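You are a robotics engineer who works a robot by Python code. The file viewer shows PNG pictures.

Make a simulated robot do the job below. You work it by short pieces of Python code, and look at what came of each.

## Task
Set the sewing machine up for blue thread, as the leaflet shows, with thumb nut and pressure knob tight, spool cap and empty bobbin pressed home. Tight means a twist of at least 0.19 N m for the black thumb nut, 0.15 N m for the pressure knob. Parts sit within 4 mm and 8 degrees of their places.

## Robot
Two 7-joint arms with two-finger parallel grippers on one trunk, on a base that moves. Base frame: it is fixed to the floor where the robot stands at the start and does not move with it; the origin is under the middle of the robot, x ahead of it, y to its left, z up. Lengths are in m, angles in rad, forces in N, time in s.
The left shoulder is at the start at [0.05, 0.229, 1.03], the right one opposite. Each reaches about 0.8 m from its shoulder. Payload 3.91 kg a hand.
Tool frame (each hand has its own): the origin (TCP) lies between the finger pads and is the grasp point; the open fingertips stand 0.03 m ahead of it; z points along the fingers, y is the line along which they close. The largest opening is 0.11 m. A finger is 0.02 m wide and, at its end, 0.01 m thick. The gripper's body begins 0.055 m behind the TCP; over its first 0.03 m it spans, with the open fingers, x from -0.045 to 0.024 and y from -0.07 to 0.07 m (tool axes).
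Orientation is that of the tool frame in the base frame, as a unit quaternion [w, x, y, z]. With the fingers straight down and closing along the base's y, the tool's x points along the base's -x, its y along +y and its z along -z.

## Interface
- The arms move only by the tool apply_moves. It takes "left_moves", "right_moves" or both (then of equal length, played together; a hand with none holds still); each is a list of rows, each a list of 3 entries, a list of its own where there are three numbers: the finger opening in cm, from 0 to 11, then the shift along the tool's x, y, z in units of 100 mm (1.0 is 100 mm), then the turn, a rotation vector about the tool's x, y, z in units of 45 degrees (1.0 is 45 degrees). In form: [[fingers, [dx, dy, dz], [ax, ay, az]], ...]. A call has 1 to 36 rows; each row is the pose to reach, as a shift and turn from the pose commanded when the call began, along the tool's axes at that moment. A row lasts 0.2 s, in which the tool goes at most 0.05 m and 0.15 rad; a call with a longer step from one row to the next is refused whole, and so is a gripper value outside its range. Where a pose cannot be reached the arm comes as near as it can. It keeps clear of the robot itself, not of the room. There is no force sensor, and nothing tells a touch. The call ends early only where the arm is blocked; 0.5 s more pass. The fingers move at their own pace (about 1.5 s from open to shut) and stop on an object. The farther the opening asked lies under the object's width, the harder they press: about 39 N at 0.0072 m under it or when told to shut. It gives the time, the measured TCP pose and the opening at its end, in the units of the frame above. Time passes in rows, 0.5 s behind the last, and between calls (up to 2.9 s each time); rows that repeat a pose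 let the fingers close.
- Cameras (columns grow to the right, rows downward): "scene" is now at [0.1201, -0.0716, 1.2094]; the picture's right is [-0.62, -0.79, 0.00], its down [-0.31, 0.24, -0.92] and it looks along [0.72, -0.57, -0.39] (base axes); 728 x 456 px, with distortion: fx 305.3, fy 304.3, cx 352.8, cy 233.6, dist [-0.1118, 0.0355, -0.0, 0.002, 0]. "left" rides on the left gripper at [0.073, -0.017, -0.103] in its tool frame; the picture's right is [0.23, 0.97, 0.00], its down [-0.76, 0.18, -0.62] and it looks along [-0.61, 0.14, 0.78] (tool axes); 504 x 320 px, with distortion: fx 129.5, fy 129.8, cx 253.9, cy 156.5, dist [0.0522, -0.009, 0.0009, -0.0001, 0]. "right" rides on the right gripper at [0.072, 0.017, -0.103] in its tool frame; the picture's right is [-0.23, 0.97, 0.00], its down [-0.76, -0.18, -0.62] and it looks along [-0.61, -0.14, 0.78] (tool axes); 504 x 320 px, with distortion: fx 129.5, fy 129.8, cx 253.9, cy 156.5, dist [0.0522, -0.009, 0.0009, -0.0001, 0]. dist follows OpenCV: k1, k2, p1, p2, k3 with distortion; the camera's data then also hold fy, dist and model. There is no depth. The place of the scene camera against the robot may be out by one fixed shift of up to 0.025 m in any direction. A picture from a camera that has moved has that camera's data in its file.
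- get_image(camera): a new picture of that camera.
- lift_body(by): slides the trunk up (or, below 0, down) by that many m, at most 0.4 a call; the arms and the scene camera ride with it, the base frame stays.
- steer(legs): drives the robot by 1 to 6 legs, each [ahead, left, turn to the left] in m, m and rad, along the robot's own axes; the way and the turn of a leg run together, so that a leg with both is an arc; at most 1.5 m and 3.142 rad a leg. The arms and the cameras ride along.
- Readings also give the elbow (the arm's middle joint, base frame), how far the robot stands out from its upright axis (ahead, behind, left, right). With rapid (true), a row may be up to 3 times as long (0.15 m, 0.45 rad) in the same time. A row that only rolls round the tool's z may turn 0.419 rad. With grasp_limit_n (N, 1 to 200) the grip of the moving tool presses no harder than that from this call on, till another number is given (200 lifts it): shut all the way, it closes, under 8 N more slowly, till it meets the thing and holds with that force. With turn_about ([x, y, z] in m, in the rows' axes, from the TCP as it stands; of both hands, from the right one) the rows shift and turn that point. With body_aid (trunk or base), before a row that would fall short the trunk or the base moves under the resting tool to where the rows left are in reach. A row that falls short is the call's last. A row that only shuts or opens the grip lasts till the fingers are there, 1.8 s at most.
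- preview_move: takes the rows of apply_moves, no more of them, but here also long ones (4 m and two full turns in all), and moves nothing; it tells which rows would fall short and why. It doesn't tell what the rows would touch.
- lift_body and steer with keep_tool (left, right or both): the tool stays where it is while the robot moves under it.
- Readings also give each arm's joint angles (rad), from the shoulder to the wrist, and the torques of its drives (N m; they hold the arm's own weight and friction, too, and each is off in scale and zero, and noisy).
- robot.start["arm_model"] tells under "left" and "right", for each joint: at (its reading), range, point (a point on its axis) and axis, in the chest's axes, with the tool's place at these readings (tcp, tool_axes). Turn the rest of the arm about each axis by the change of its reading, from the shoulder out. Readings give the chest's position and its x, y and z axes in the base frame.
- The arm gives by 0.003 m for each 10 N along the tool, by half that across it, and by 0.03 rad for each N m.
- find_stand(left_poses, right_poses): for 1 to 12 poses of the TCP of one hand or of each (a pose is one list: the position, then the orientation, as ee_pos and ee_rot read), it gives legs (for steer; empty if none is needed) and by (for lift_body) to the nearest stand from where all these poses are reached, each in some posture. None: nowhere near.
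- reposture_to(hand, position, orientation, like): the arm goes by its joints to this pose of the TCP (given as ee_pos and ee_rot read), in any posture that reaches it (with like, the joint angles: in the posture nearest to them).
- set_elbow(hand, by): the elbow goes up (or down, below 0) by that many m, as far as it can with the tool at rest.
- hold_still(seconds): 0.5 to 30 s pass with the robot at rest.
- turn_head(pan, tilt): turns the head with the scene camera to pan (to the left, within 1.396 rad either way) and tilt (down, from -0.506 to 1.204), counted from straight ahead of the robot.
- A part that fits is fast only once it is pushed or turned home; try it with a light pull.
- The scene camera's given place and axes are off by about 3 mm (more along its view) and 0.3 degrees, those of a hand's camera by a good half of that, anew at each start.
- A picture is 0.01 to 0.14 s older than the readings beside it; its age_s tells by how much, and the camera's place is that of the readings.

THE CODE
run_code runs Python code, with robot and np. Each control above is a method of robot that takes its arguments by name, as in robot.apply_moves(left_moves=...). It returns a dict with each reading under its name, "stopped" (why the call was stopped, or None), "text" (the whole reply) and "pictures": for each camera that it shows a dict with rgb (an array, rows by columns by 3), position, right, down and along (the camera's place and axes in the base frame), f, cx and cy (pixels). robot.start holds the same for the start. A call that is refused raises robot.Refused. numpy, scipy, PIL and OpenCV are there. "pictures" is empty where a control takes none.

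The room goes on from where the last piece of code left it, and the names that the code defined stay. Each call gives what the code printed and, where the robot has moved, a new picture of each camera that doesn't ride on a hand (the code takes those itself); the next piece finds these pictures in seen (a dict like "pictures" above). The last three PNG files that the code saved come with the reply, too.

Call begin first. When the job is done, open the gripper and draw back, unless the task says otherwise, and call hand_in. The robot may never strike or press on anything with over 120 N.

Request:
begin()

```text
The code runs in /workdir/runs/start0.
clock: 0.0
left_ee_pos: [0.3522, -0.0143, 1.2083]
left_ee_rot: [0.0, 0.0, 1.0, 0.0]
left_gripper_width: 0.1098
left_joint angles: [2.393, 0.086, -1.468, 1.14, -0.834, 2.011, -1.869]
left_joint torques: [13.0, 1.28, 4.28, -3.58, -0.05, -0.14, 0.03]
left_elbow: [0.2613, 0.2363, 1.2574]
right_ee_pos: [0.3179, -0.3605, 1.2129]
right_ee_rot: [0.0, 0.0, 1.0, 0.0]
right_gripper_width: 0.11
right_joint angles: [0.019, 2.379, 0.525, 1.482, -0.709, 2.011, -2.805]
right_joint torques: [5.43, 4.72, 3.15, -4.59, 0.02, 0.01, 0.03]
right_elbow: [0.0622, -0.4364, 1.2589]
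trunk travel left (down, up): [-0.25, 0.253]
robot x, y, heading: [0.0011, -0.0031, 0.005]
stands out: [0.397, 0.295, 0.3, 0.507]
chest position: [0.0005, 0.0001, 1.0303]
chest axes: [[1.0, 0.0, 0.0], [0.0, 1.0, 0.0], [0.0, 0.0, 1.0]]
head pan, tilt: [-0.668, 0.401]
at 0 s; pictures: scene
```

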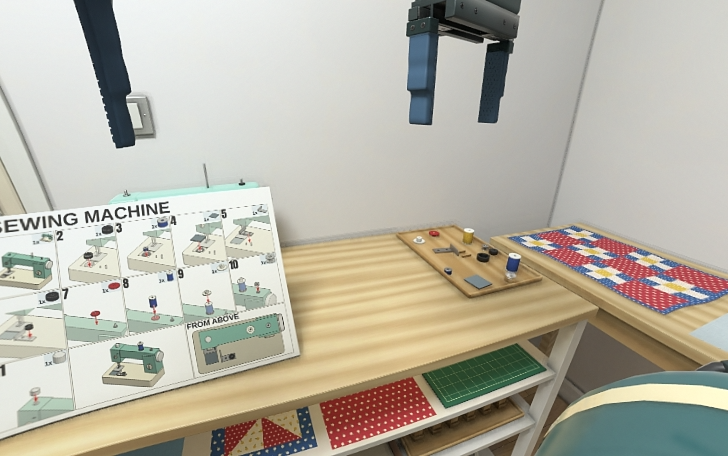

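```python
from PIL import Image
import cv2, json
print(robot.start.keys())
print(robot.start['arm_model'])
def save(p,name,scale=1):
    im=Image.fromarray(p['rgb'])
    if scale!=1: im=im.resize((int(im.width*scale),int(im.height*scale)),Image.LANCZOS)
    im.save(name)
r=robot.turn_head(pan=-0.1,tilt=0.5)
print(r['text'])
print(r['pictures'].keys())
p=robot.get_image(camera='scene')
print(p.keys()); print(p['text'])
print({k:v for k,v in p['pictures']['scene'].items() if k!='rgb'})
save(p['pictures']['scene'],'a.png',2)
save(robot.get_image(camera='left')['pictures']['left'],'l.png',2)
save(robot.get_image(camera='right')['pictures']['right'],'r.png',2)
```

```text
dict_keys(['stopped', 'text', 'clock', 'left_ee_pos', 'left_ee_rot', 'left_gripper_width', 'left_joint angles', 'left_joint torques', 'left_elbow', 'right_ee_pos', 'right_ee_rot', 'right_gripper_width', 'right_joint angles', 'right_joint torques', 'right_elbow', 'trunk travel left (down, up)', 'robot x, y, heading', 'stands out', 'chest position', 'chest axes', 'head pan, tilt', 'pictures', 'arm_model'])
{'left': {'at': [2.39354, 0.08552, -1.46712, 1.13935, -0.83409, 2.00992, -1.86907], 'range': [[-1.15192, 2.96706], [-0.40143, 2.56563], [-2.56563, 2.56563], [0.03491, 2.51327], [-2.86234, 2.86234], [-2.00713, 2.00713], [-3.00197, 3.00197]], 'point': [[0.05, 0.1646, 0.0], [0.05, 0.229, 0.0], [0.113, 0.2369, 0.0679], [0.2597, 0.2356, 0.2291], [0.2978, 0.1625, 0.2821], [0.3523, -0.0139, 0.369], [0.3523, -0.0139, 0.314]], 'axis': [[0.0, -1.0, 0.0], [-0.733, 0.0, 0.6802], [-0.6777, -0.0854, -0.7303], [0.7351, -0.1031, -0.6701], [-0.267, 0.8645, -0.4259], [0.9555, 0.2951, 0.0001], [-0.0003, 0.0008, 1.0]], 'slides': [False, False, False, False, False, False, False], 'tcp': [0.3523, -0.014, 0.179], 'tool_axes': [[-1.0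, -0.0012, -0.0003], [-0.0012, 1.0, -0.0008], [0.0003, -0.0008, -1.0]]}, 'right': {'at': [0.0185, 2.37888, 0.52517, 1.48178, -0.70843, 2.00992, -2.80544], 'range': [[-1.15192, 2.96706], [-0.40143, 2.56563], [-2.56563, 2.56563], [0.03491, 2.51327], [-2.86234, 2.86234], [-2.00713, 2.00713], [-3.00197, 3.00197]], 'point': [[0.05, -0.1646, 0.0], [0.05, -0.229, 0.0], [0.0488, -0.2933, 0.0672], [0.063, -0.4359, 0.2313], [0.1433, -0.4216, 0.2859], [0.3175, -0.3605, 0.3726], [0.3175, -0.3605, 0.3176]], 'axis': [[0.0, -1.0, 0.0], [-0.9998, 0.0, -0.0184], [-0.0133, -0.6909, 0.7228], [-0.5122, 0.6256, 0.5885], [0.8542, 0.2995, 0.4251], [-0.3307, 0.9437, -0.0006], [0.0001, -0.0006, -1.0]], 'slides': [False, False, False, False, False, False, False], 'tcp': [0.3175, -0.3606, 0.1826], 'tool_axes': [[-1.0, -0.0008, -0.0001], [-0.0008, 1.0, -0.0006], [0.0001, -0.0006, -1.0]]}}
clock: 1.4
left_ee_pos: [0.3522, -0.0143, 1.2083]
left_ee_rot: [0.0, 0.0, 1.0, 0.0]
left_gripper_width: 0.1098
left_joint angles: [2.393, 0.086, -1.468, 1.14, -0.834, 2.011, -1.869]
left_joint torques: [13.37, 1.39, 4.77, -3.18, -0.03, -0.17, -0.01]
left_elbow: [0.2613, 0.2363, 1.2574]
right_ee_pos: [0.3179, -0.3605, 1.2129]
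right_ee_rot: [0.0, -0.001, 1.0, 0.0]
right_gripper_width: 0.11
right_joint angles: [0.019, 2.379, 0.525, 1.482, -0.709, 2.011, -2.805]
right_joint torques: [5.52, 4.79, 3.02, -4.71, 0.02, 0.02, 0.03]
right_elbow: [0.0622, -0.4364, 1.2589]
trunk travel left (down, up): [-0.25, 0.253]
robot x, y, heading: [0.0011, -0.0031, 0.005]
stands out: [0.397, 0.295, 0.3, 0.507]
chest position: [0.0005, 0.0001, 1.0303]
chest axes: [[1.0, 0.0, 0.0], [0.0, 1.0, 0.0], [0.0, 0.0, 1.0]]
head pan, tilt: [-0.098, 0.501]
dict_keys([])
dict_keys(['stopped', 'text', 'taken', 'pictures'])
taken
{'position': array([ 0.1417, -0.011 ,  1.1981]), 'right': array([-0.0981, -0.9952,  0.    ]), 'down': array([-0.4772,  0.0471, -0.8776]), 'along': array([ 0.8733, -0.0861, -0.4795]), 'f': 305.3, 'cx': 352.8, 'cy': 233.6, 'fy': 304.3, 'dist': array([-0.1118,  0.0355, -0.    ,  0.002 ,  0.    ]), 'model': 'radial', 'age_s': 0.027}
at 1 s; pictures: scene, a.png, l.png, r.png
```

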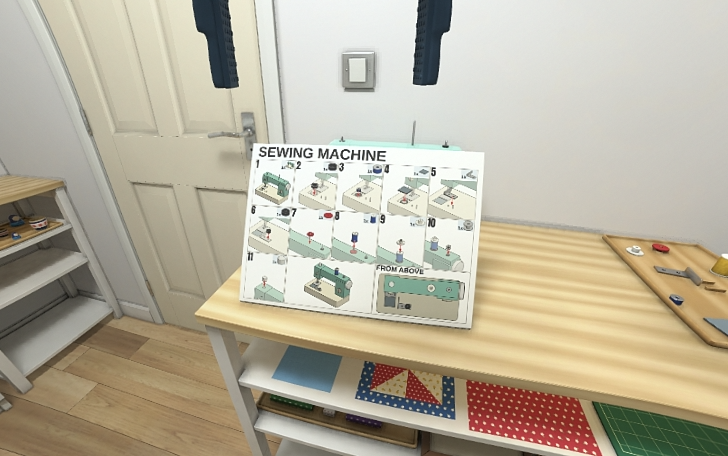

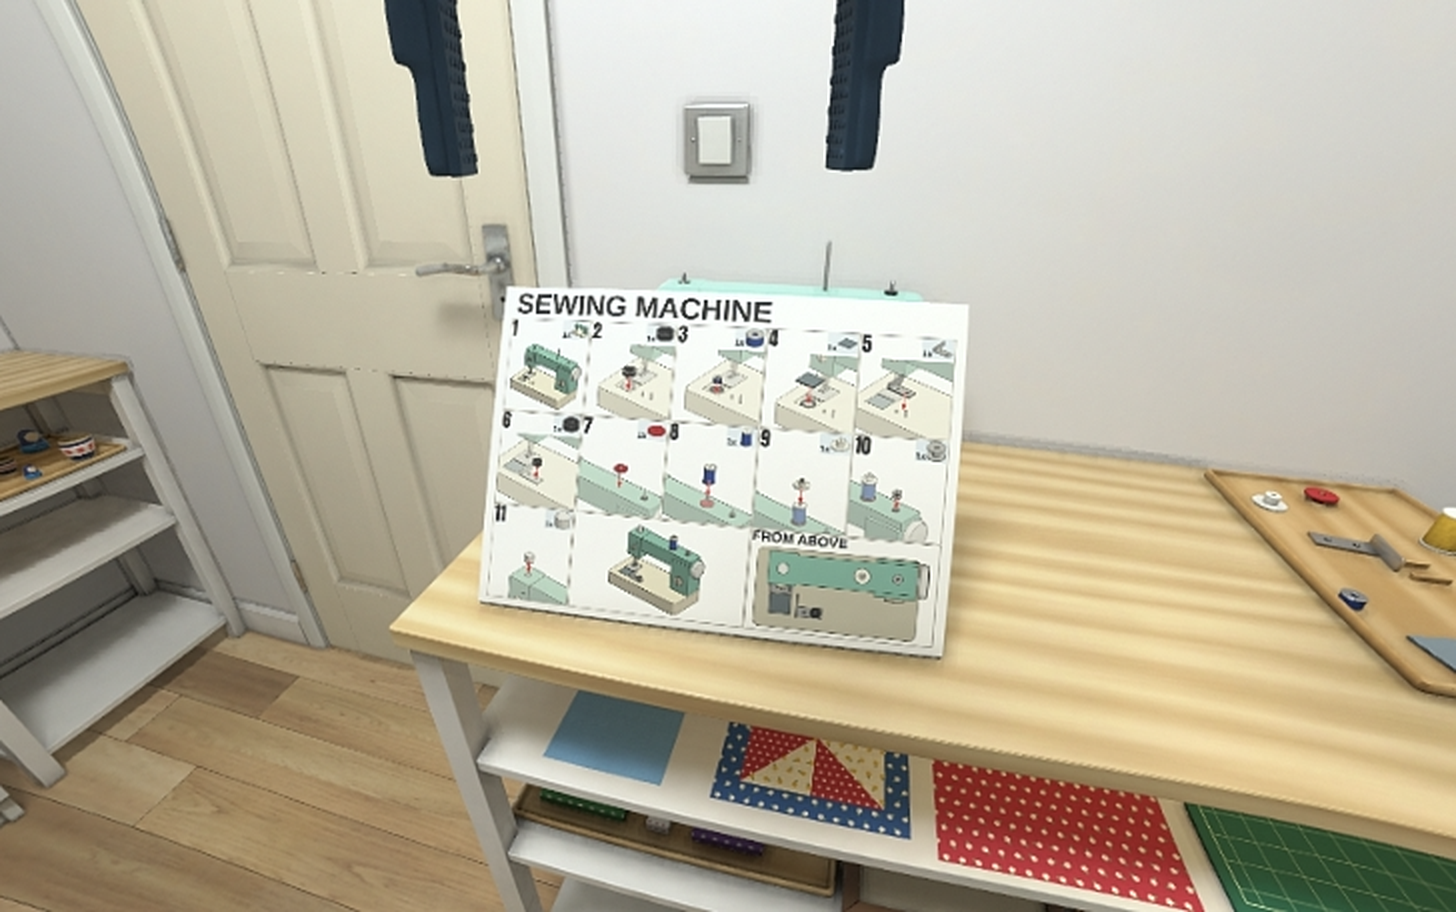

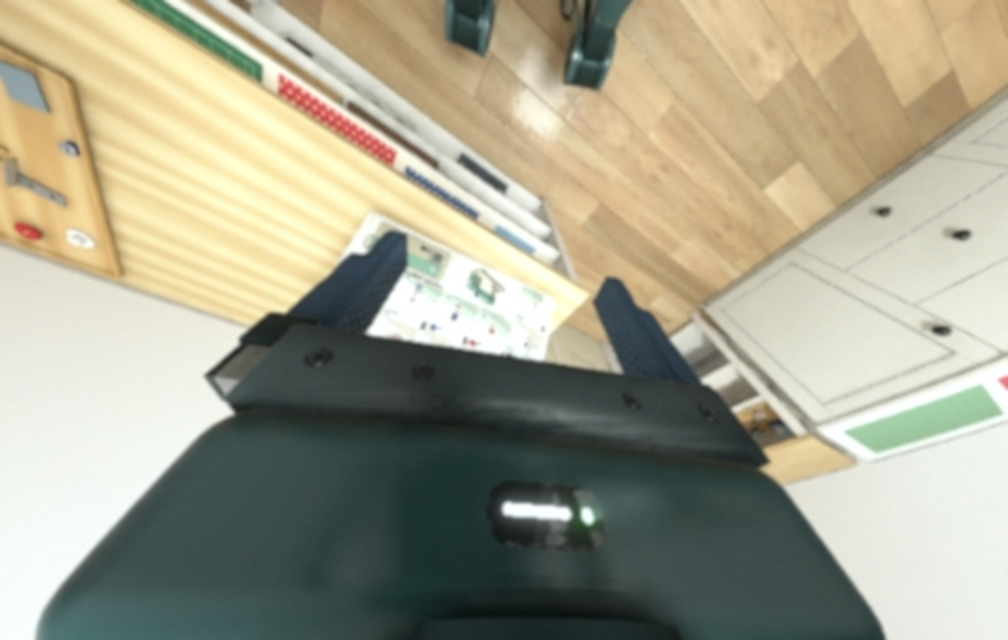

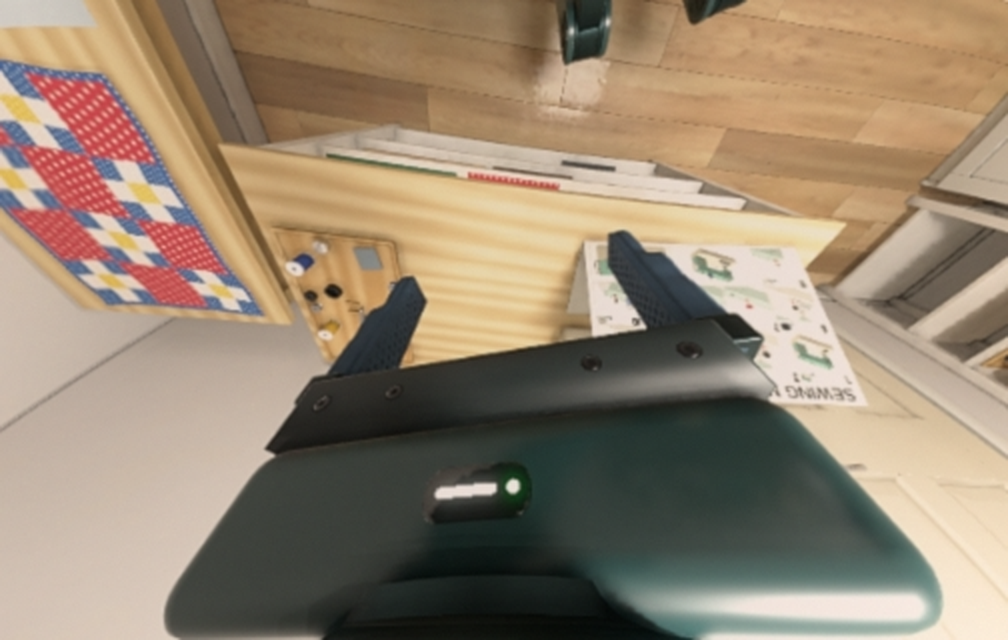

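```python
from scipy.spatial.transform import Rotation as Rot
def K_of(p): return np.array([[p['f'],0,p['cx']],[0,p.get('fy',p['f']),p['cy']],[0,0,1.]])
def Rc(p):
    R=np.array([p['right'],p['down'],p['along']]).T
    u,s,vt=np.linalg.svd(R); return u@vt
def ray(p,uv):
    x=cv2.undistortPointsIter(np.array([[uv]],float),K_of(p),np.array(p['dist'],float),None,None,(cv2.TERM_CRITERIA_COUNT|cv2.TERM_CRITERIA_EPS,100,1e-9))[0,0]
    d=Rc(p)@np.array([x[0],x[1],1]); return np.array(p['position']),d/np.linalg.norm(d)
def onz(p,uv,z):
    o,d=ray(p,uv); return o+d*(z-o[2])/d[2]
def proj(p,X):
    X=np.atleast_2d(np.array(X,float)); Xc=(X-p['position'])@Rc(p)
    uv,_=cv2.projectPoints(Xc,np.zeros(3),np.zeros(3),K_of(p),np.array(p['dist'],float)); return uv[:,0]
def tri(obs):
    A=np.zeros((3,3));b=np.zeros(3)
    for p,uv in obs:
        o,d=ray(p,uv); M=np.eye(3)-np.outer(d,d); A+=M;b+=M@o
    X=np.linalg.solve(A,b)
    return X,[np.round(proj(p,X)[0]-np.array(uv),1) for p,uv in obs]
def pic(c): return robot.get_image(camera=c)['pictures'][c]
def crop(p,box,name,scale=4,grid=True):
    x0,y0,x1,y1=box
    im=cv2.resize(p['rgb'][y0:y1,x0:x1],None,fx=scale,fy=scale,interpolation=cv2.INTER_CUBIC)
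    im=np.ascontiguousarray(im)
    if grid:
        step=10 if (x1-x0)<=160 else 20 if (x1-x0)<=400 else 50
        for x in range((x0+step-1)//step*step,x1,step):
            X=int((x-x0+.5)*scale); cv2.line(im,(X,0),(X,8),(255,0,0),1); cv2.putText(im,str(x),(X-10,20),0,.38,(255,0,0),1)
        for y in range((y0+step-1)//step*step,y1,step):
            Y=int((y-y0+.5)*scale); cv2.line(im,(0,Y),(8,Y),(255,0,0),1); cv2.putText(im,str(y),(10,Y+4),0,.38,(255,0,0),1)
    if name: Image.fromarray(im).save(name)
    return im
S0=robot.start['pictures']['scene']; S1=p['pictures']['scene']
ims=[]
for pan,tilt in [(1.2,0.6),(0.4,1.0),(-0.5,1.0),(-1.3,0.6)]:
    robot.turn_head(pan=pan,tilt=tilt); ims.append(pic('scene'))
Image.fromarray(np.vstack([np.hstack([ims[0]['rgb'],ims[1]['rgb']]),np.hstack([ims[2]['rgb'],ims[3]['rgb']])])).save('a.png')
crop(S1,(230,110,500,340),'b.png',5)
```

```text
at 8 s; pictures: scene, a.png, b.png
```

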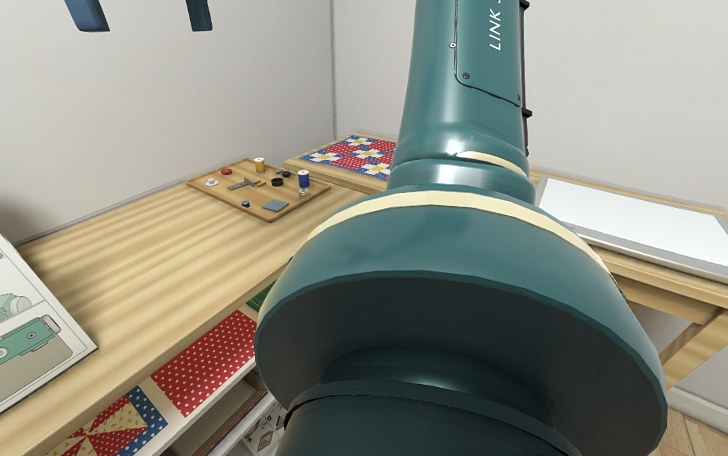

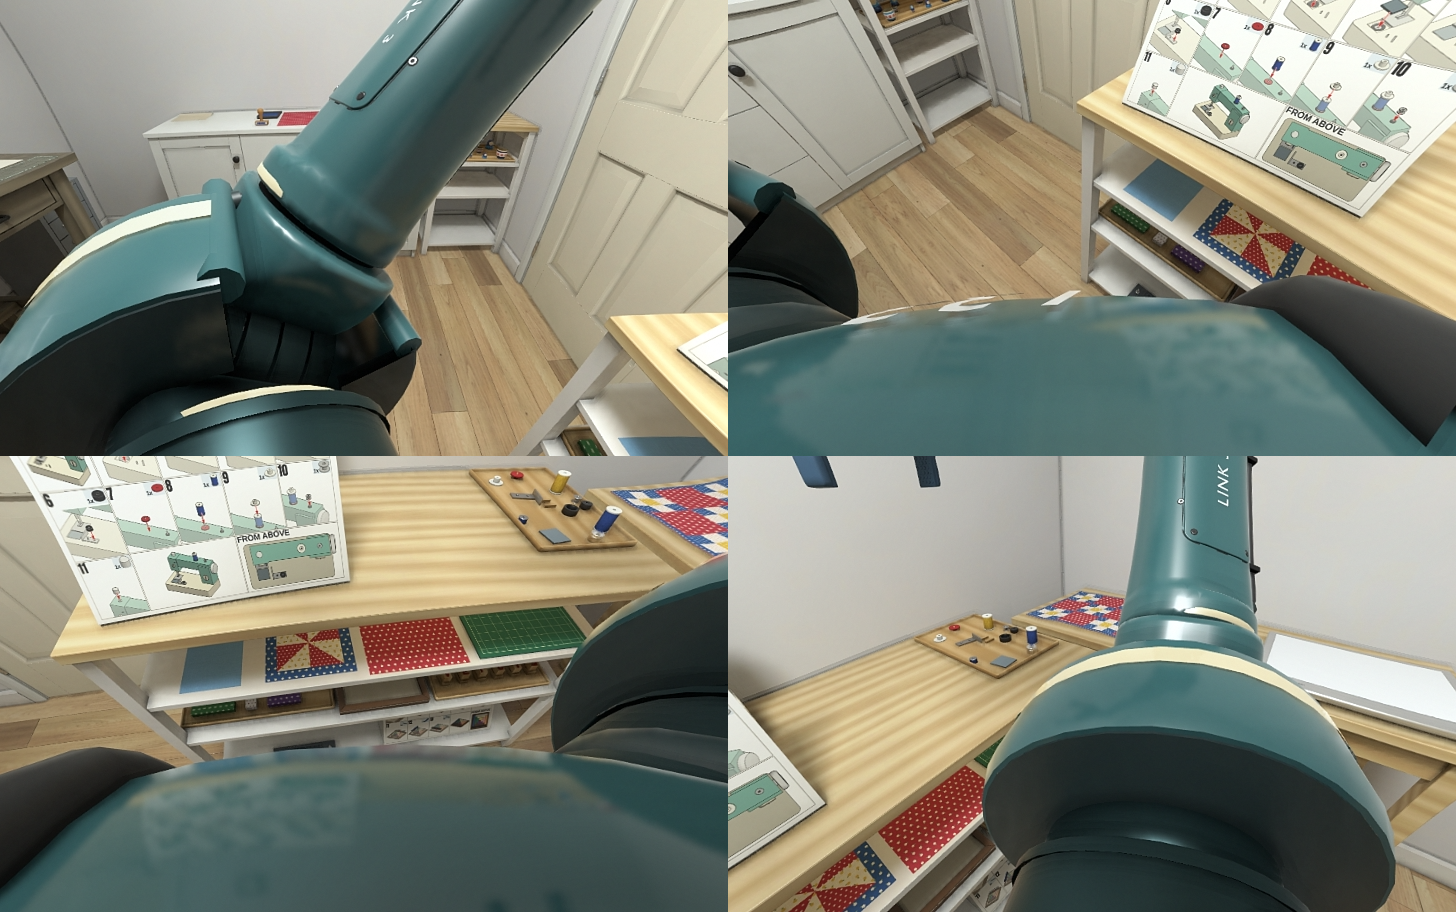

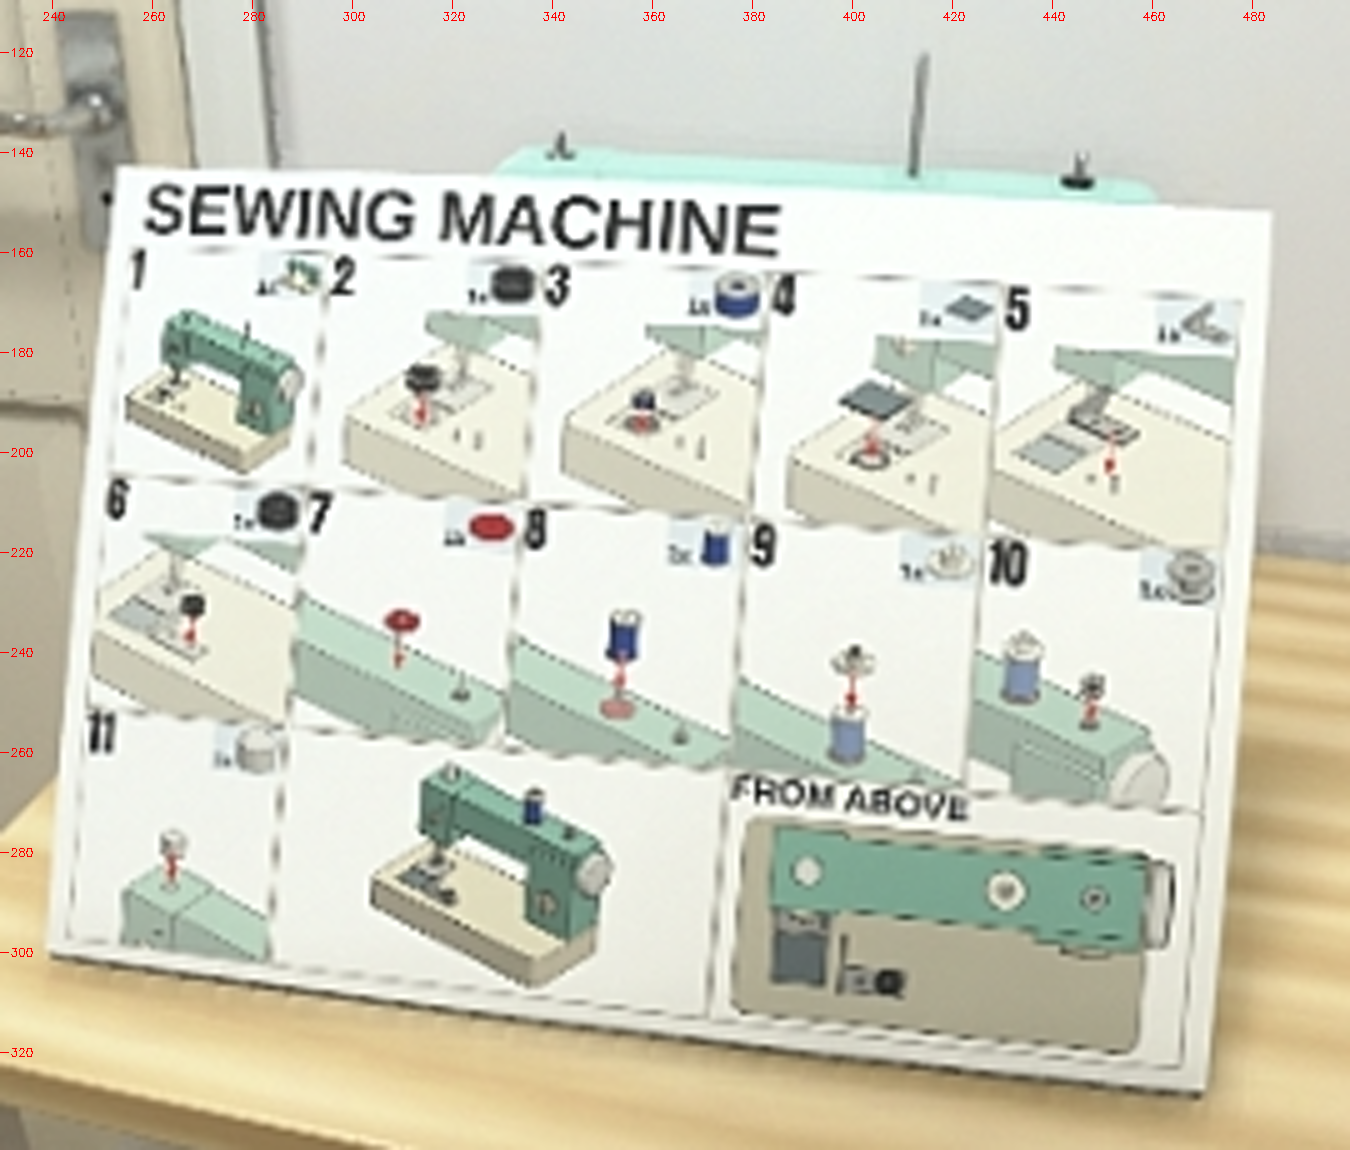

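```python
L0=pic('left');R0=pic('right')
print({k:v for k,v in R0.items() if k!='rgb'})
# table front-left corner, leaflet corners
print('table FL',tri([(S1,(195.5,314)),(R0,(422,111.5)),(L0,(294,146))]))
print('leaf BR',tri([(S1,(470.5,327)),(R0,(292.5,120.5)),(L0,(186,106))]))
print('leaf BL',tri([(S1,(240,301)),(R0,(397,124.5))]))
print('leaf TL',tri([(S1,(253.5,143.5)),(R0,(433.5,202))]))
print('table FR',tri([(S0,(597,308)),(R0,(110,72))]))
```

```text
{'position': array([ 0.2461, -0.3428,  1.3151]), 'right': array([ 0.2266,  0.974 , -0.0011]), 'down': array([ 0.7618, -0.1765,  0.6234]), 'along': array([ 0.607 , -0.1421, -0.7819]), 'f': 129.5, 'cx': 253.9, 'cy': 156.5, 'fy': 129.8, 'dist': array([ 0.0522, -0.009 ,  0.0009, -0.0001,  0.    ]), 'model': 'radial', 'age_s': 0.047}
table FL (array([0.57509568, 0.23643938, 0.80130569]), [array([2.5, 1.5]), array([ 1. , -0.4]), array([0.4, 0.7])])
leaf BR (array([ 0.48916893, -0.2412882 ,  0.81603575]), [array([-2.8, -0.4]), array([-0.1,  0.1]), array([-1.2, -0.8])])
leaf BL (array([0.61099123, 0.16532698, 0.80318134]), [array([-0.3, -0.7]), array([-0.3, -0.3])])
leaf TL (array([0.74231221, 0.11918769, 1.07082241]), [array([1.4, 2.6]), array([2.5, 1.5])])
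table FR (array([ 0.19692415, -0.79803077,  0.81686428]), [array([-3.4, -0.2]), array([-2.7, -2. ])])
at 8 s; pictures: none, as the robot has not moved
```

```python
r=robot.lift_body(by=0.24)
r=robot.steer(legs=[[0,0,-0.33]])
r=robot.turn_head(pan=0.15,tilt=0.65)
print(r['text'])
S2=pic('scene');R2=pic('right');L2=pic('left')
save(S2,'a.png',2);save(R2,'r.png',2);save(L2,'l.png',2)
```

```text
clock: 14.9
left_ee_pos: [0.3282, -0.1244, 1.449]
left_ee_rot: [0.001, 0.161, 0.987, 0.0]
left_gripper_width: 0.1098
left_joint angles: [2.395, 0.084, -1.466, 1.136, -0.834, 2.012, -1.869]
left_joint torques: [13.51, 1.05, 4.65, -3.18, -0.06, -0.14, -0.02]
left_elbow: [0.3197, 0.1419, 1.4992]
right_ee_pos: [0.1854, -0.4441, 1.4529]
right_ee_rot: [0.0, 0.161, 0.987, 0.001]
right_gripper_width: 0.11
right_joint angles: [0.016, 2.381, 0.527, 1.477, -0.709, 2.012, -2.806]
right_joint torques: [5.29, 4.68, 2.97, -4.64, 0.03, 0.05, 0.01]
right_elbow: [-0.0813, -0.433, 1.5006]
trunk travel left (down, up): [-0.489, 0.014]
robot x, y, heading: [-0.0009, 0.0018, -0.328]
stands out: [0.397, 0.295, 0.3, 0.506]
chest position: [0.0004, 0.0006, 1.2674]
chest axes: [[0.9475, -0.3198, 0.0], [0.3198, 0.9475, 0.0], [0.0, 0.0, 1.0]]
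head pan, tilt: [0.152, 0.651]
at 15 s; pictures: scene, a.png, r.png, l.png
```

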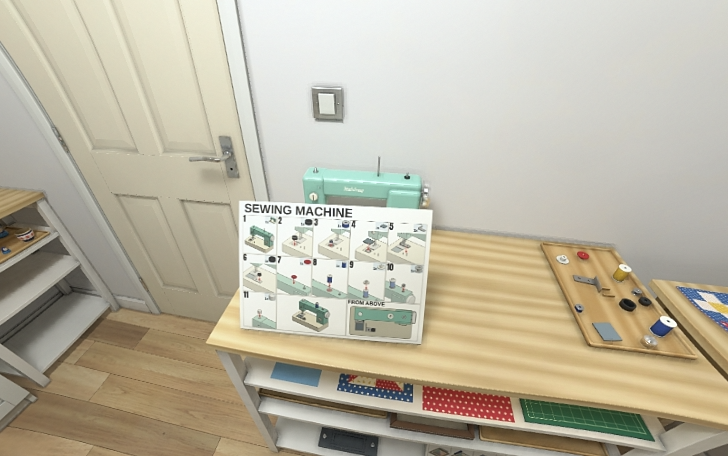

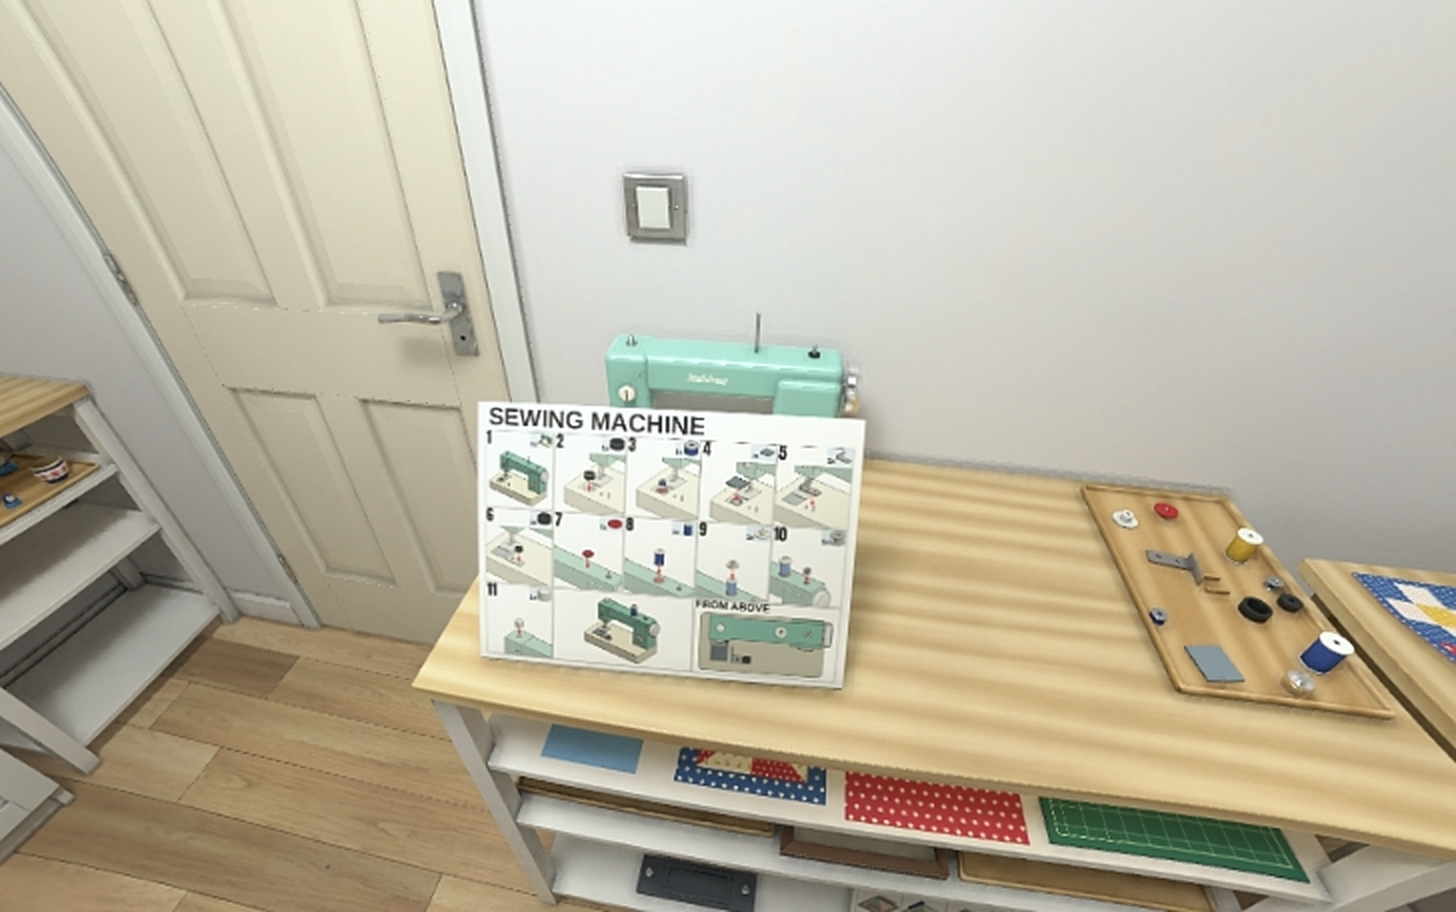

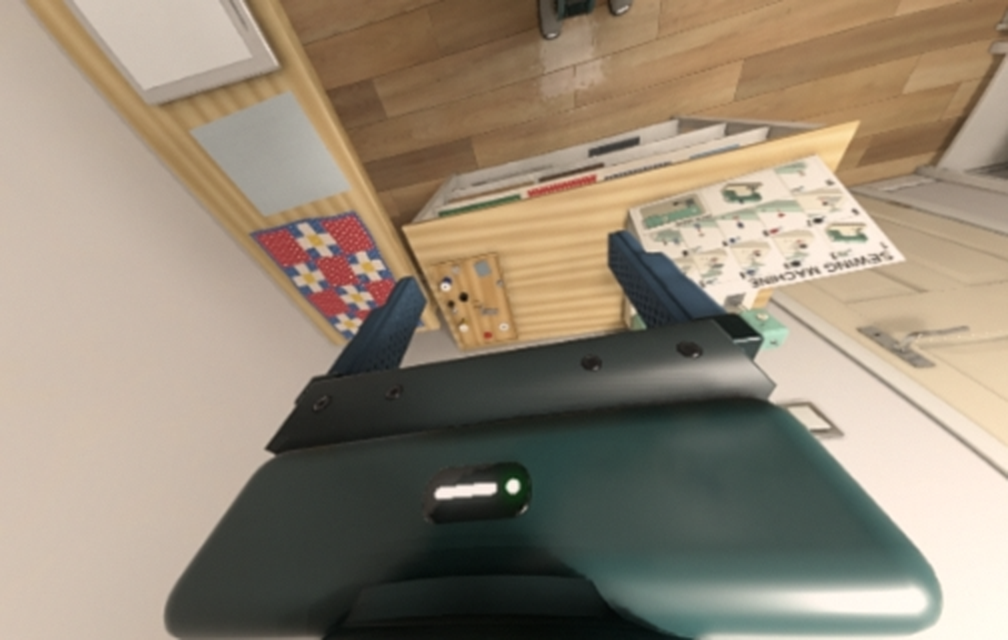

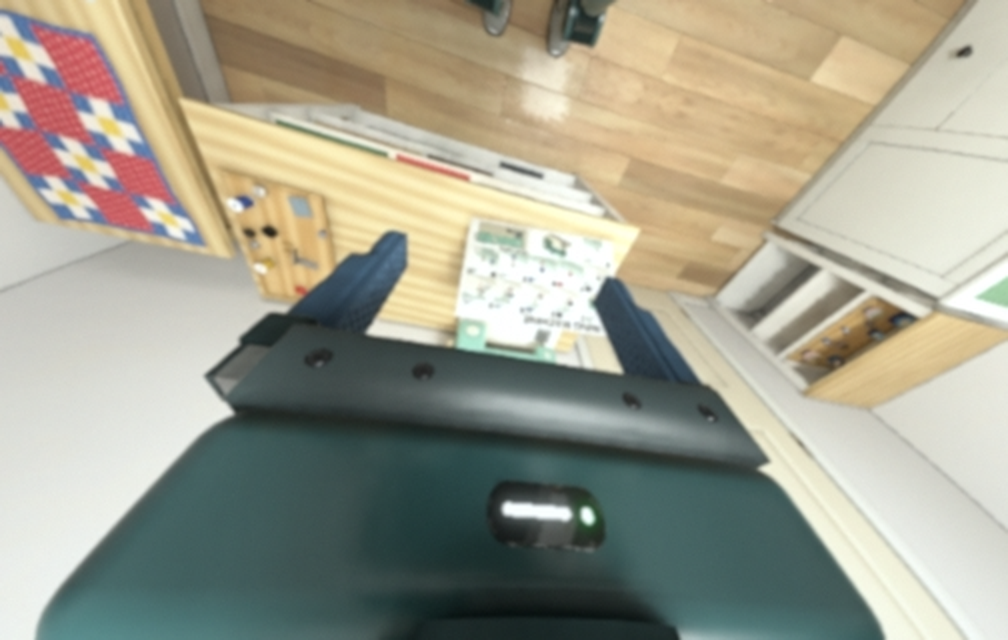

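```python
for n,a,b in [('tableFL',(195.5,314),(206.5,342)),('leafBR',(470.5,327),(420.5,343.5)),('leafBL',(240,301),(240.5,328)),('leafTL',(253.5,143.5),(239.3,201)),('leafTR',(483.7,152),(432.5,209.5)),('pin top',(414,120.5),(379.5,156.5)),('pin base',(412,144.5),(378.3,175.5)),('knob stud',(341.7,136.5),(315.5,167.5)),('winder',(445.5,140.5),(407.5,172.5)),('trayBL',(602,235),(541,242.5))]:
    print(n,tri([(S1,a),(S2,b)]))
crop(S2,(530,230,710,370),'a.png',7)
crop(S2,(290,145,450,225),'b.png',7)
```

```text
tableFL (array([0.57674124, 0.2413481 , 0.80367451]), [array([-0.1,  0. ]), array([ 0.1, -0. ])])
leafBR (array([ 0.48169286, -0.24144919,  0.82278789]), [array([-0., -0.]), array([0., 0.])])
leafBL (array([0.60106606, 0.1621259 , 0.80966014]), [array([-0.4,  0.1]), array([ 0.3, -0.1])])
leafTL (array([0.73742711, 0.12023915, 1.07694131]), [array([-0.1,  0. ]), array([ 0.1, -0. ])])
leafTR (array([ 0.62972253, -0.28358716,  1.07726281]), [array([0.2, 0. ]), array([-0.1, -0. ])])
pin top (array([ 0.88184954, -0.23137339,  1.09269097]), [array([0.3, 0. ]), array([-0.3, -0. ])])
pin base (array([ 0.88516128, -0.23199351,  1.03432235]), [array([0.2, 0. ]), array([-0.2, -0. ])])
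knob stud (array([ 0.94570036, -0.06161553,  1.04506253]), [array([0.1, 0. ]), array([-0.1, -0. ])])
winder (array([ 0.8626843 , -0.3085221 ,  1.04838468]), [array([0.2, 0. ]), array([-0.2, -0. ])])
trayBL (array([ 0.76080395, -0.75974549,  0.81653283]), [array([0.3, 0.1]), array([-0.2, -0.1])])
at 15 s; pictures: a.png, b.png
```

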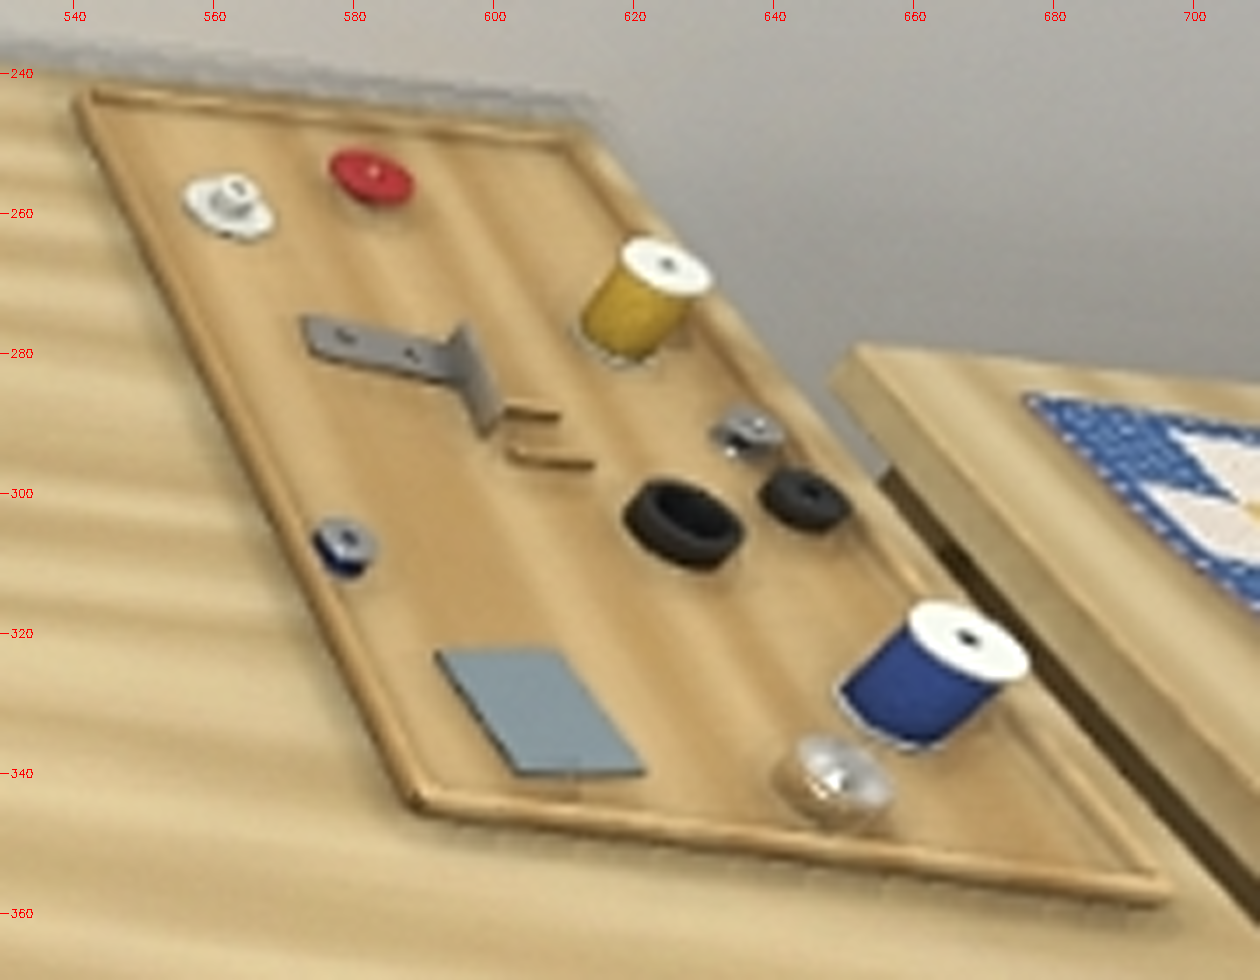

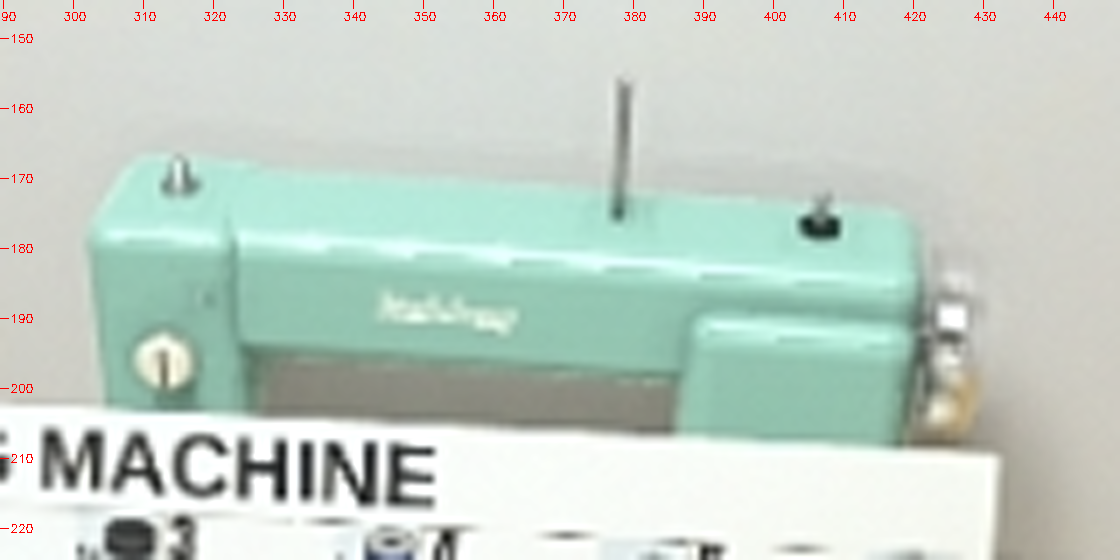

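```python
import time
H=-0.325
RT=Rot.from_euler('z',H).as_matrix()
def W(u): return RT@np.array(u,float)      # table frame -> base
def T(x): return RT.T@np.array(x,float)
RD=np.diag([-1.,1,-1])
def ori(yaw=0,tilt=0,roll=0):
    # yaw (deg, table frame), tilt forward (deg), roll about tool z (deg)
    return RT@Rot.from_euler('z',yaw,degrees=True).as_matrix()@Rot.from_euler('y',-tilt,degrees=True).as_matrix()@RD@Rot.from_euler('z',roll,degrees=True).as_matrix()
ST={'r':r}
GR={'left':11.,'right':11.}
def q2R(q): return Rot.from_quat([q[1],q[2],q[3],q[0]]).as_matrix()
def R2q(R):
    q=Rot.from_matrix(R).as_quat(); return [float(q[3]),float(q[0]),float(q[1]),float(q[2])]
def pose(h):
    r=ST['r']; return np.array(r[h+'_ee_pos'],float),q2R(r[h+'_ee_rot'])
def upd(r):
    ST['r']=r
    if r['stopped']: print('STOPPED:',r['stopped'])
    return r
def info(h):
    r=ST['r'];p,R=pose(h)
    print(h,'T',np.round(T(p),4),'z',np.round(T(R[:,2]),3),'y',np.round(T(R[:,1]),3),'w',r[h+'_gripper_width'],'q',np.round(r[h+'_joint angles'],2),'elb',np.round(T(r[h+'_elbow']),3))
def rows_to(p0,R0,p1,R1,g,v=0.04,w=0.13):
    dp=R0.T@(p1-p0); rv=Rot.from_matrix(R0.T@R1).as_rotvec()
    n=int(max(1,np.ceil(np.linalg.norm(dp)/v),np.ceil(np.linalg.norm(rv)/w)))
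    return [[float(g),(dp*k/n*10).tolist(),(rv*k/n/(np.pi/4)).tolist()] for k in range(1,n+1)]
def move(h,pT=None,R=None,g=None,v=0.04,w=0.13,hold=0,quiet=False,**kw):
    if g is not None: GR[h]=g
    p0,R0=pose(h)
    p1=p0 if pT is None else W(pT); R1=R0 if R is None else R
    while True:
        p0,R0=pose(h)
        rows=rows_to(p0,R0,p1,R1,GR[h],v,w)
        last=len(rows)+hold<=36
        rows=rows+[rows[-1]]*hold if last else rows[:30]
        r=upd(robot.apply_moves(**{h+'_moves':rows},**kw))
        if last or r['stopped']: break
    e=np.linalg.norm(pose(h)[0]-p1); a=np.linalg.norm(Rot.from_matrix(pose(h)[1].T@R1).as_rotvec())
    if e>0.003 or a>0.03: print('off by',round(e,4),round(a,3))
    if not quiet: info(h)
    return r
def prev(h,pT,R):
    p0,R0=pose(h)
    rows=rows_to(p0,R0,W(pT),R,GR[h],0.06,0.2)
    r=robot.preview_move(**{h+'_moves':rows}); print(r['text']); return r
info('left');info('right')
prev('left',[0.6,0.2,1.35],ori(0,30))
```

```text
left T [ 0.3507 -0.0131  1.449 ] z [ 0.002  0.    -1.   ] y [-0.002  1.     0.   ] w 0.1098 q [ 2.4   0.08 -1.47  1.14 -0.83  2.01 -1.87] elb [0.258 0.237 1.499]
right T [ 0.3175 -0.3617  1.4529] z [-0.     0.002 -1.   ] y [-0.002  1.     0.002] w 0.11 q [ 0.02  2.38  0.53  1.48 -0.71  2.01 -2.81] elb [ 0.061 -0.436  1.501]
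every row is in reach
at 15 s; pictures: scene
```

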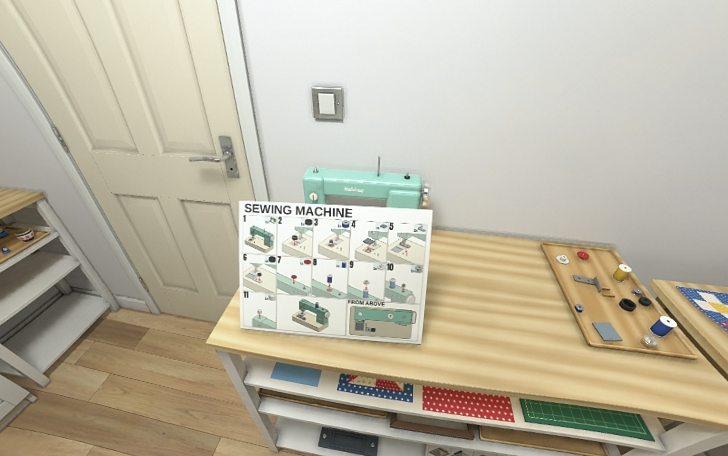

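```python
move('left',[0.42,0.1,1.38],ori(0,-20))
La=pic('left'); save(La,'a.png',2)
move('left',[0.68,0.2,1.3],ori(0,25))
Lb=pic('left'); save(Lb,'b.png',2.5)
```

```text
left T [0.4224 0.0991 1.3789] z [-0.351 -0.    -0.936] y [-0.002  1.     0.001] w 0.1098 q [ 2.39  0.25 -2.02  1.1  -0.52  2.02 -2.31] elb [0.268 0.288 1.485]
off by 0.0039 0.007
left T [0.6799 0.2008 1.3038] z [ 0.427  0.002 -0.904] y [0.003 1.    0.004] w 0.1098 q [ 2.1   0.24 -2.13  0.68 -1.09  1.32 -2.79] elb [0.321 0.285 1.414]
at 18 s; pictures: scene, a.png, b.png
```

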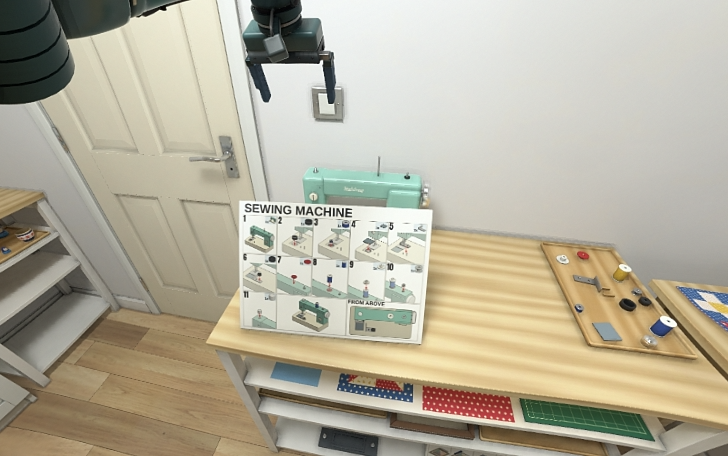

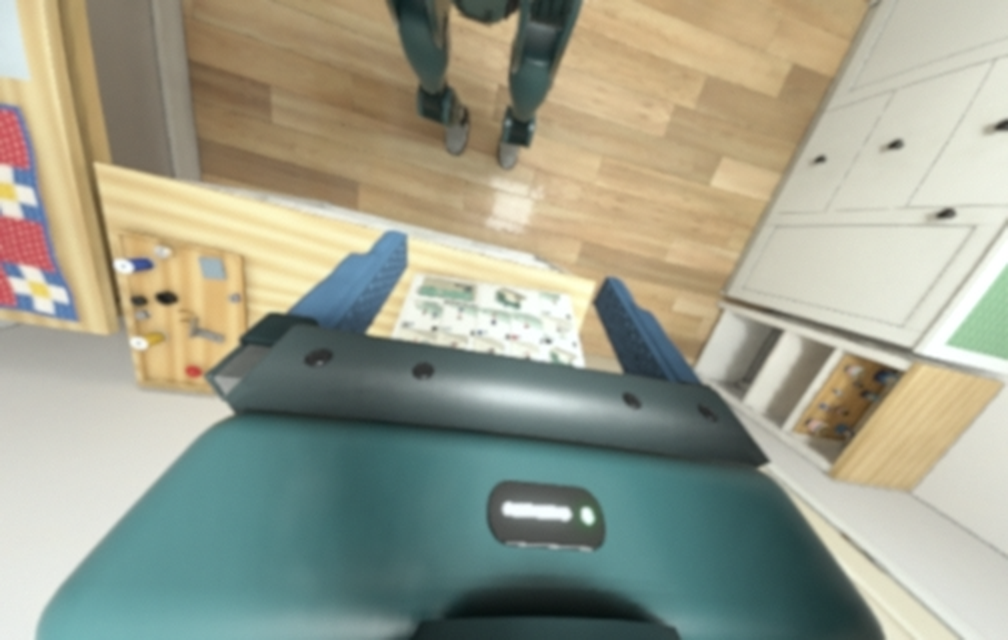

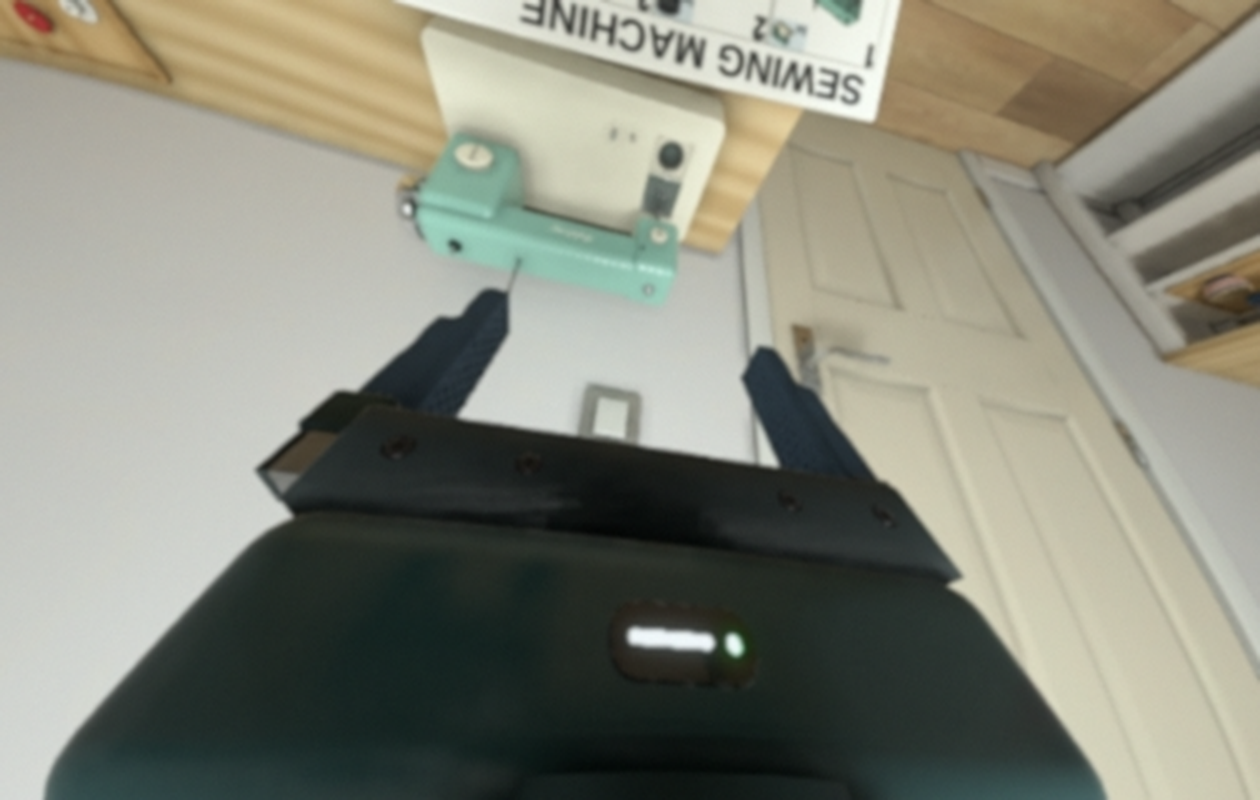

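```python
print('feet',T(onz(La,(228,77),0.03)),T(onz(La,(254,84),0.03)))
for n,uv in [('bedFL',(289.5,39)),('bedFR',(168.5,13)),('hole',(268,62)),('stud',(245,55)),('peg',(253,55))]:
    print(n,[np.round(T(onz(Lb,uv,z)),3) for z in (0.85,0.87)])
for n,uv in [('FL',(206.5,342)),('back1',(450,231)),('back2',(530,240)),('front',(500,381)),('front2',(700,420))]:
    print(n,np.round(T(onz(S2,uv,0.803)),3))
for n,uv in [('trayBL',(541,242.5)),('trayBR',(612,248)),('trayFL',(589,344)),('trayFR',(697,356))]:
    print(n,np.round(T(onz(S2,uv,0.815)),3))
print('FR',T([0.19692415, -0.79803077,  0.81686428]))
for x in [[0.73742711, 0.12023915, 1.07694131],[ 0.62972253, -0.28358716,  1.07726281],[0.60106606, 0.1621259 , 0.80966014],[ 0.48169286, -0.24144919,  0.82278789],[ 0.88184954, -0.23137339,  1.09269097],[ 0.94570036, -0.06161553,  1.04506253],[ 0.8626843 , -0.3085221 ,  1.04838468]]: print(np.round(T(x),3))
print(ST['r']['text'])
```

```text
feet [ 0.10582195 -0.11979727  0.03      ] [0.10411685 0.1386112  0.03      ]
bedFL [array([0.761, 0.287, 0.85 ]), array([0.754, 0.283, 0.87 ])]
bedFR [array([ 0.792, -0.07 ,  0.85 ]), array([ 0.784, -0.06 ,  0.87 ])]
hole [array([0.837, 0.241, 0.85 ]), array([0.827, 0.239, 0.87 ])]
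stud [array([0.836, 0.158, 0.85 ]), array([0.826, 0.159, 0.87 ])]
peg [array([0.829, 0.185, 0.85 ]), array([0.819, 0.185, 0.87 ])]
FL [0.47  0.413 0.803]
back1 [ 1.    -0.187  0.803]
back2 [ 0.99  -0.454  0.803]
front [ 0.476 -0.244  0.803]
front2 [ 0.447 -0.613  0.803]
trayBL [ 0.965 -0.479  0.815]
trayBR [ 0.971 -0.715  0.815]
trayFL [ 0.584 -0.468  0.815]
trayFR [ 0.584 -0.701  0.815]
FR [ 0.44143355 -0.69337483  0.81686428]
[0.66  0.349 1.077]
[ 0.687 -0.068  1.077]
[0.518 0.346 0.81 ]
[ 0.534 -0.075  0.823]
[0.91  0.062 1.093]
[0.916 0.244 1.045]
[ 0.916 -0.017  1.048]
clock: 18.3
left_ee_pos: [0.7084, -0.0268, 1.3038]
left_ee_rot: [0.216, 0.16, 0.963, -0.034]
left_gripper_width: 0.1098
left_joint angles: [2.105, 0.239, -2.126, 0.684, -1.091, 1.318, -2.789]
left_joint torques: [19.91, -2.87, 3.88, -3.39, -0.26, -0.6, -0.1]
left_elbow: [0.3953, 0.1674, 1.4136]
right_ee_pos: [0.1844, -0.4425, 1.4526]
right_ee_rot: [0.0, 0.161, 0.987, 0.001]
right_gripper_width: 0.11
right_joint angles: [0.016, 2.382, 0.527, 1.475, -0.707, 2.014, -2.806]
right_joint torques: [5.31, 4.74, 3.04, -4.46, 0.01, 0.0, 0.03]
right_elbow: [-0.0813, -0.433, 1.5006]
left joints allow a turn about the tool's z of: [0.175, -5.76]
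trunk travel left (down, up): [-0.489, 0.014]
robot x, y, heading: [-0.0009, 0.0018, -0.328]
stands out: [0.703, 0.295, 0.357, 0.506]
chest position: [0.0, 0.0006, 1.2671]
chest axes: [[0.9475, -0.3198, 0.0004], [0.3198, 0.9475, 0.0002], [-0.0004, 0.0, 1.0]]
head pan, tilt: [0.152, 0.651]
at 18 s; pictures: none, as the robot has not moved
```

```python
move('left',[0.35,0.3,1.42],ori(0,0))
move('left',[0.25,0.45,1.3],ori(-90,20))
La=pic('left'); save(La,'a.png',2)
upd(robot.lift_body(by=-0.2)); info('left')
Lc=pic('left'); save(Lc,'b.png',2)
print(ST['r']['stands out'])
```

```text
off by 0.0031 0.011
left T [0.3509 0.2988 1.4173] z [ 0.009 -0.007 -1.   ] y [-0.002  1.    -0.007] w 0.1098 q [ 2.78  0.87 -2.09  1.58 -0.83  2.01 -2.46] elb [0.137 0.449 1.465]
off by 0.1395 1.039
left T [0.3146 0.352  1.3753] z [ 0.071 -0.122 -0.99 ] y [ 0.52   0.851 -0.068] w 0.1098 q [ 2.85  1.2  -2.08  1.78 -0.9   2.02 -3.  ] elb [0.098 0.509 1.389]
left T [0.3139 0.3513 1.177 ] z [ 0.069 -0.122 -0.99 ] y [ 0.518  0.852 -0.069] w 0.1098 q [ 2.88  1.18 -2.13  1.78 -0.89  2.01 -3.01] elb [0.094 0.511 1.193]
[0.363, 0.295, 0.577, 0.506]
at 25 s; pictures: scene, a.png, b.png
```

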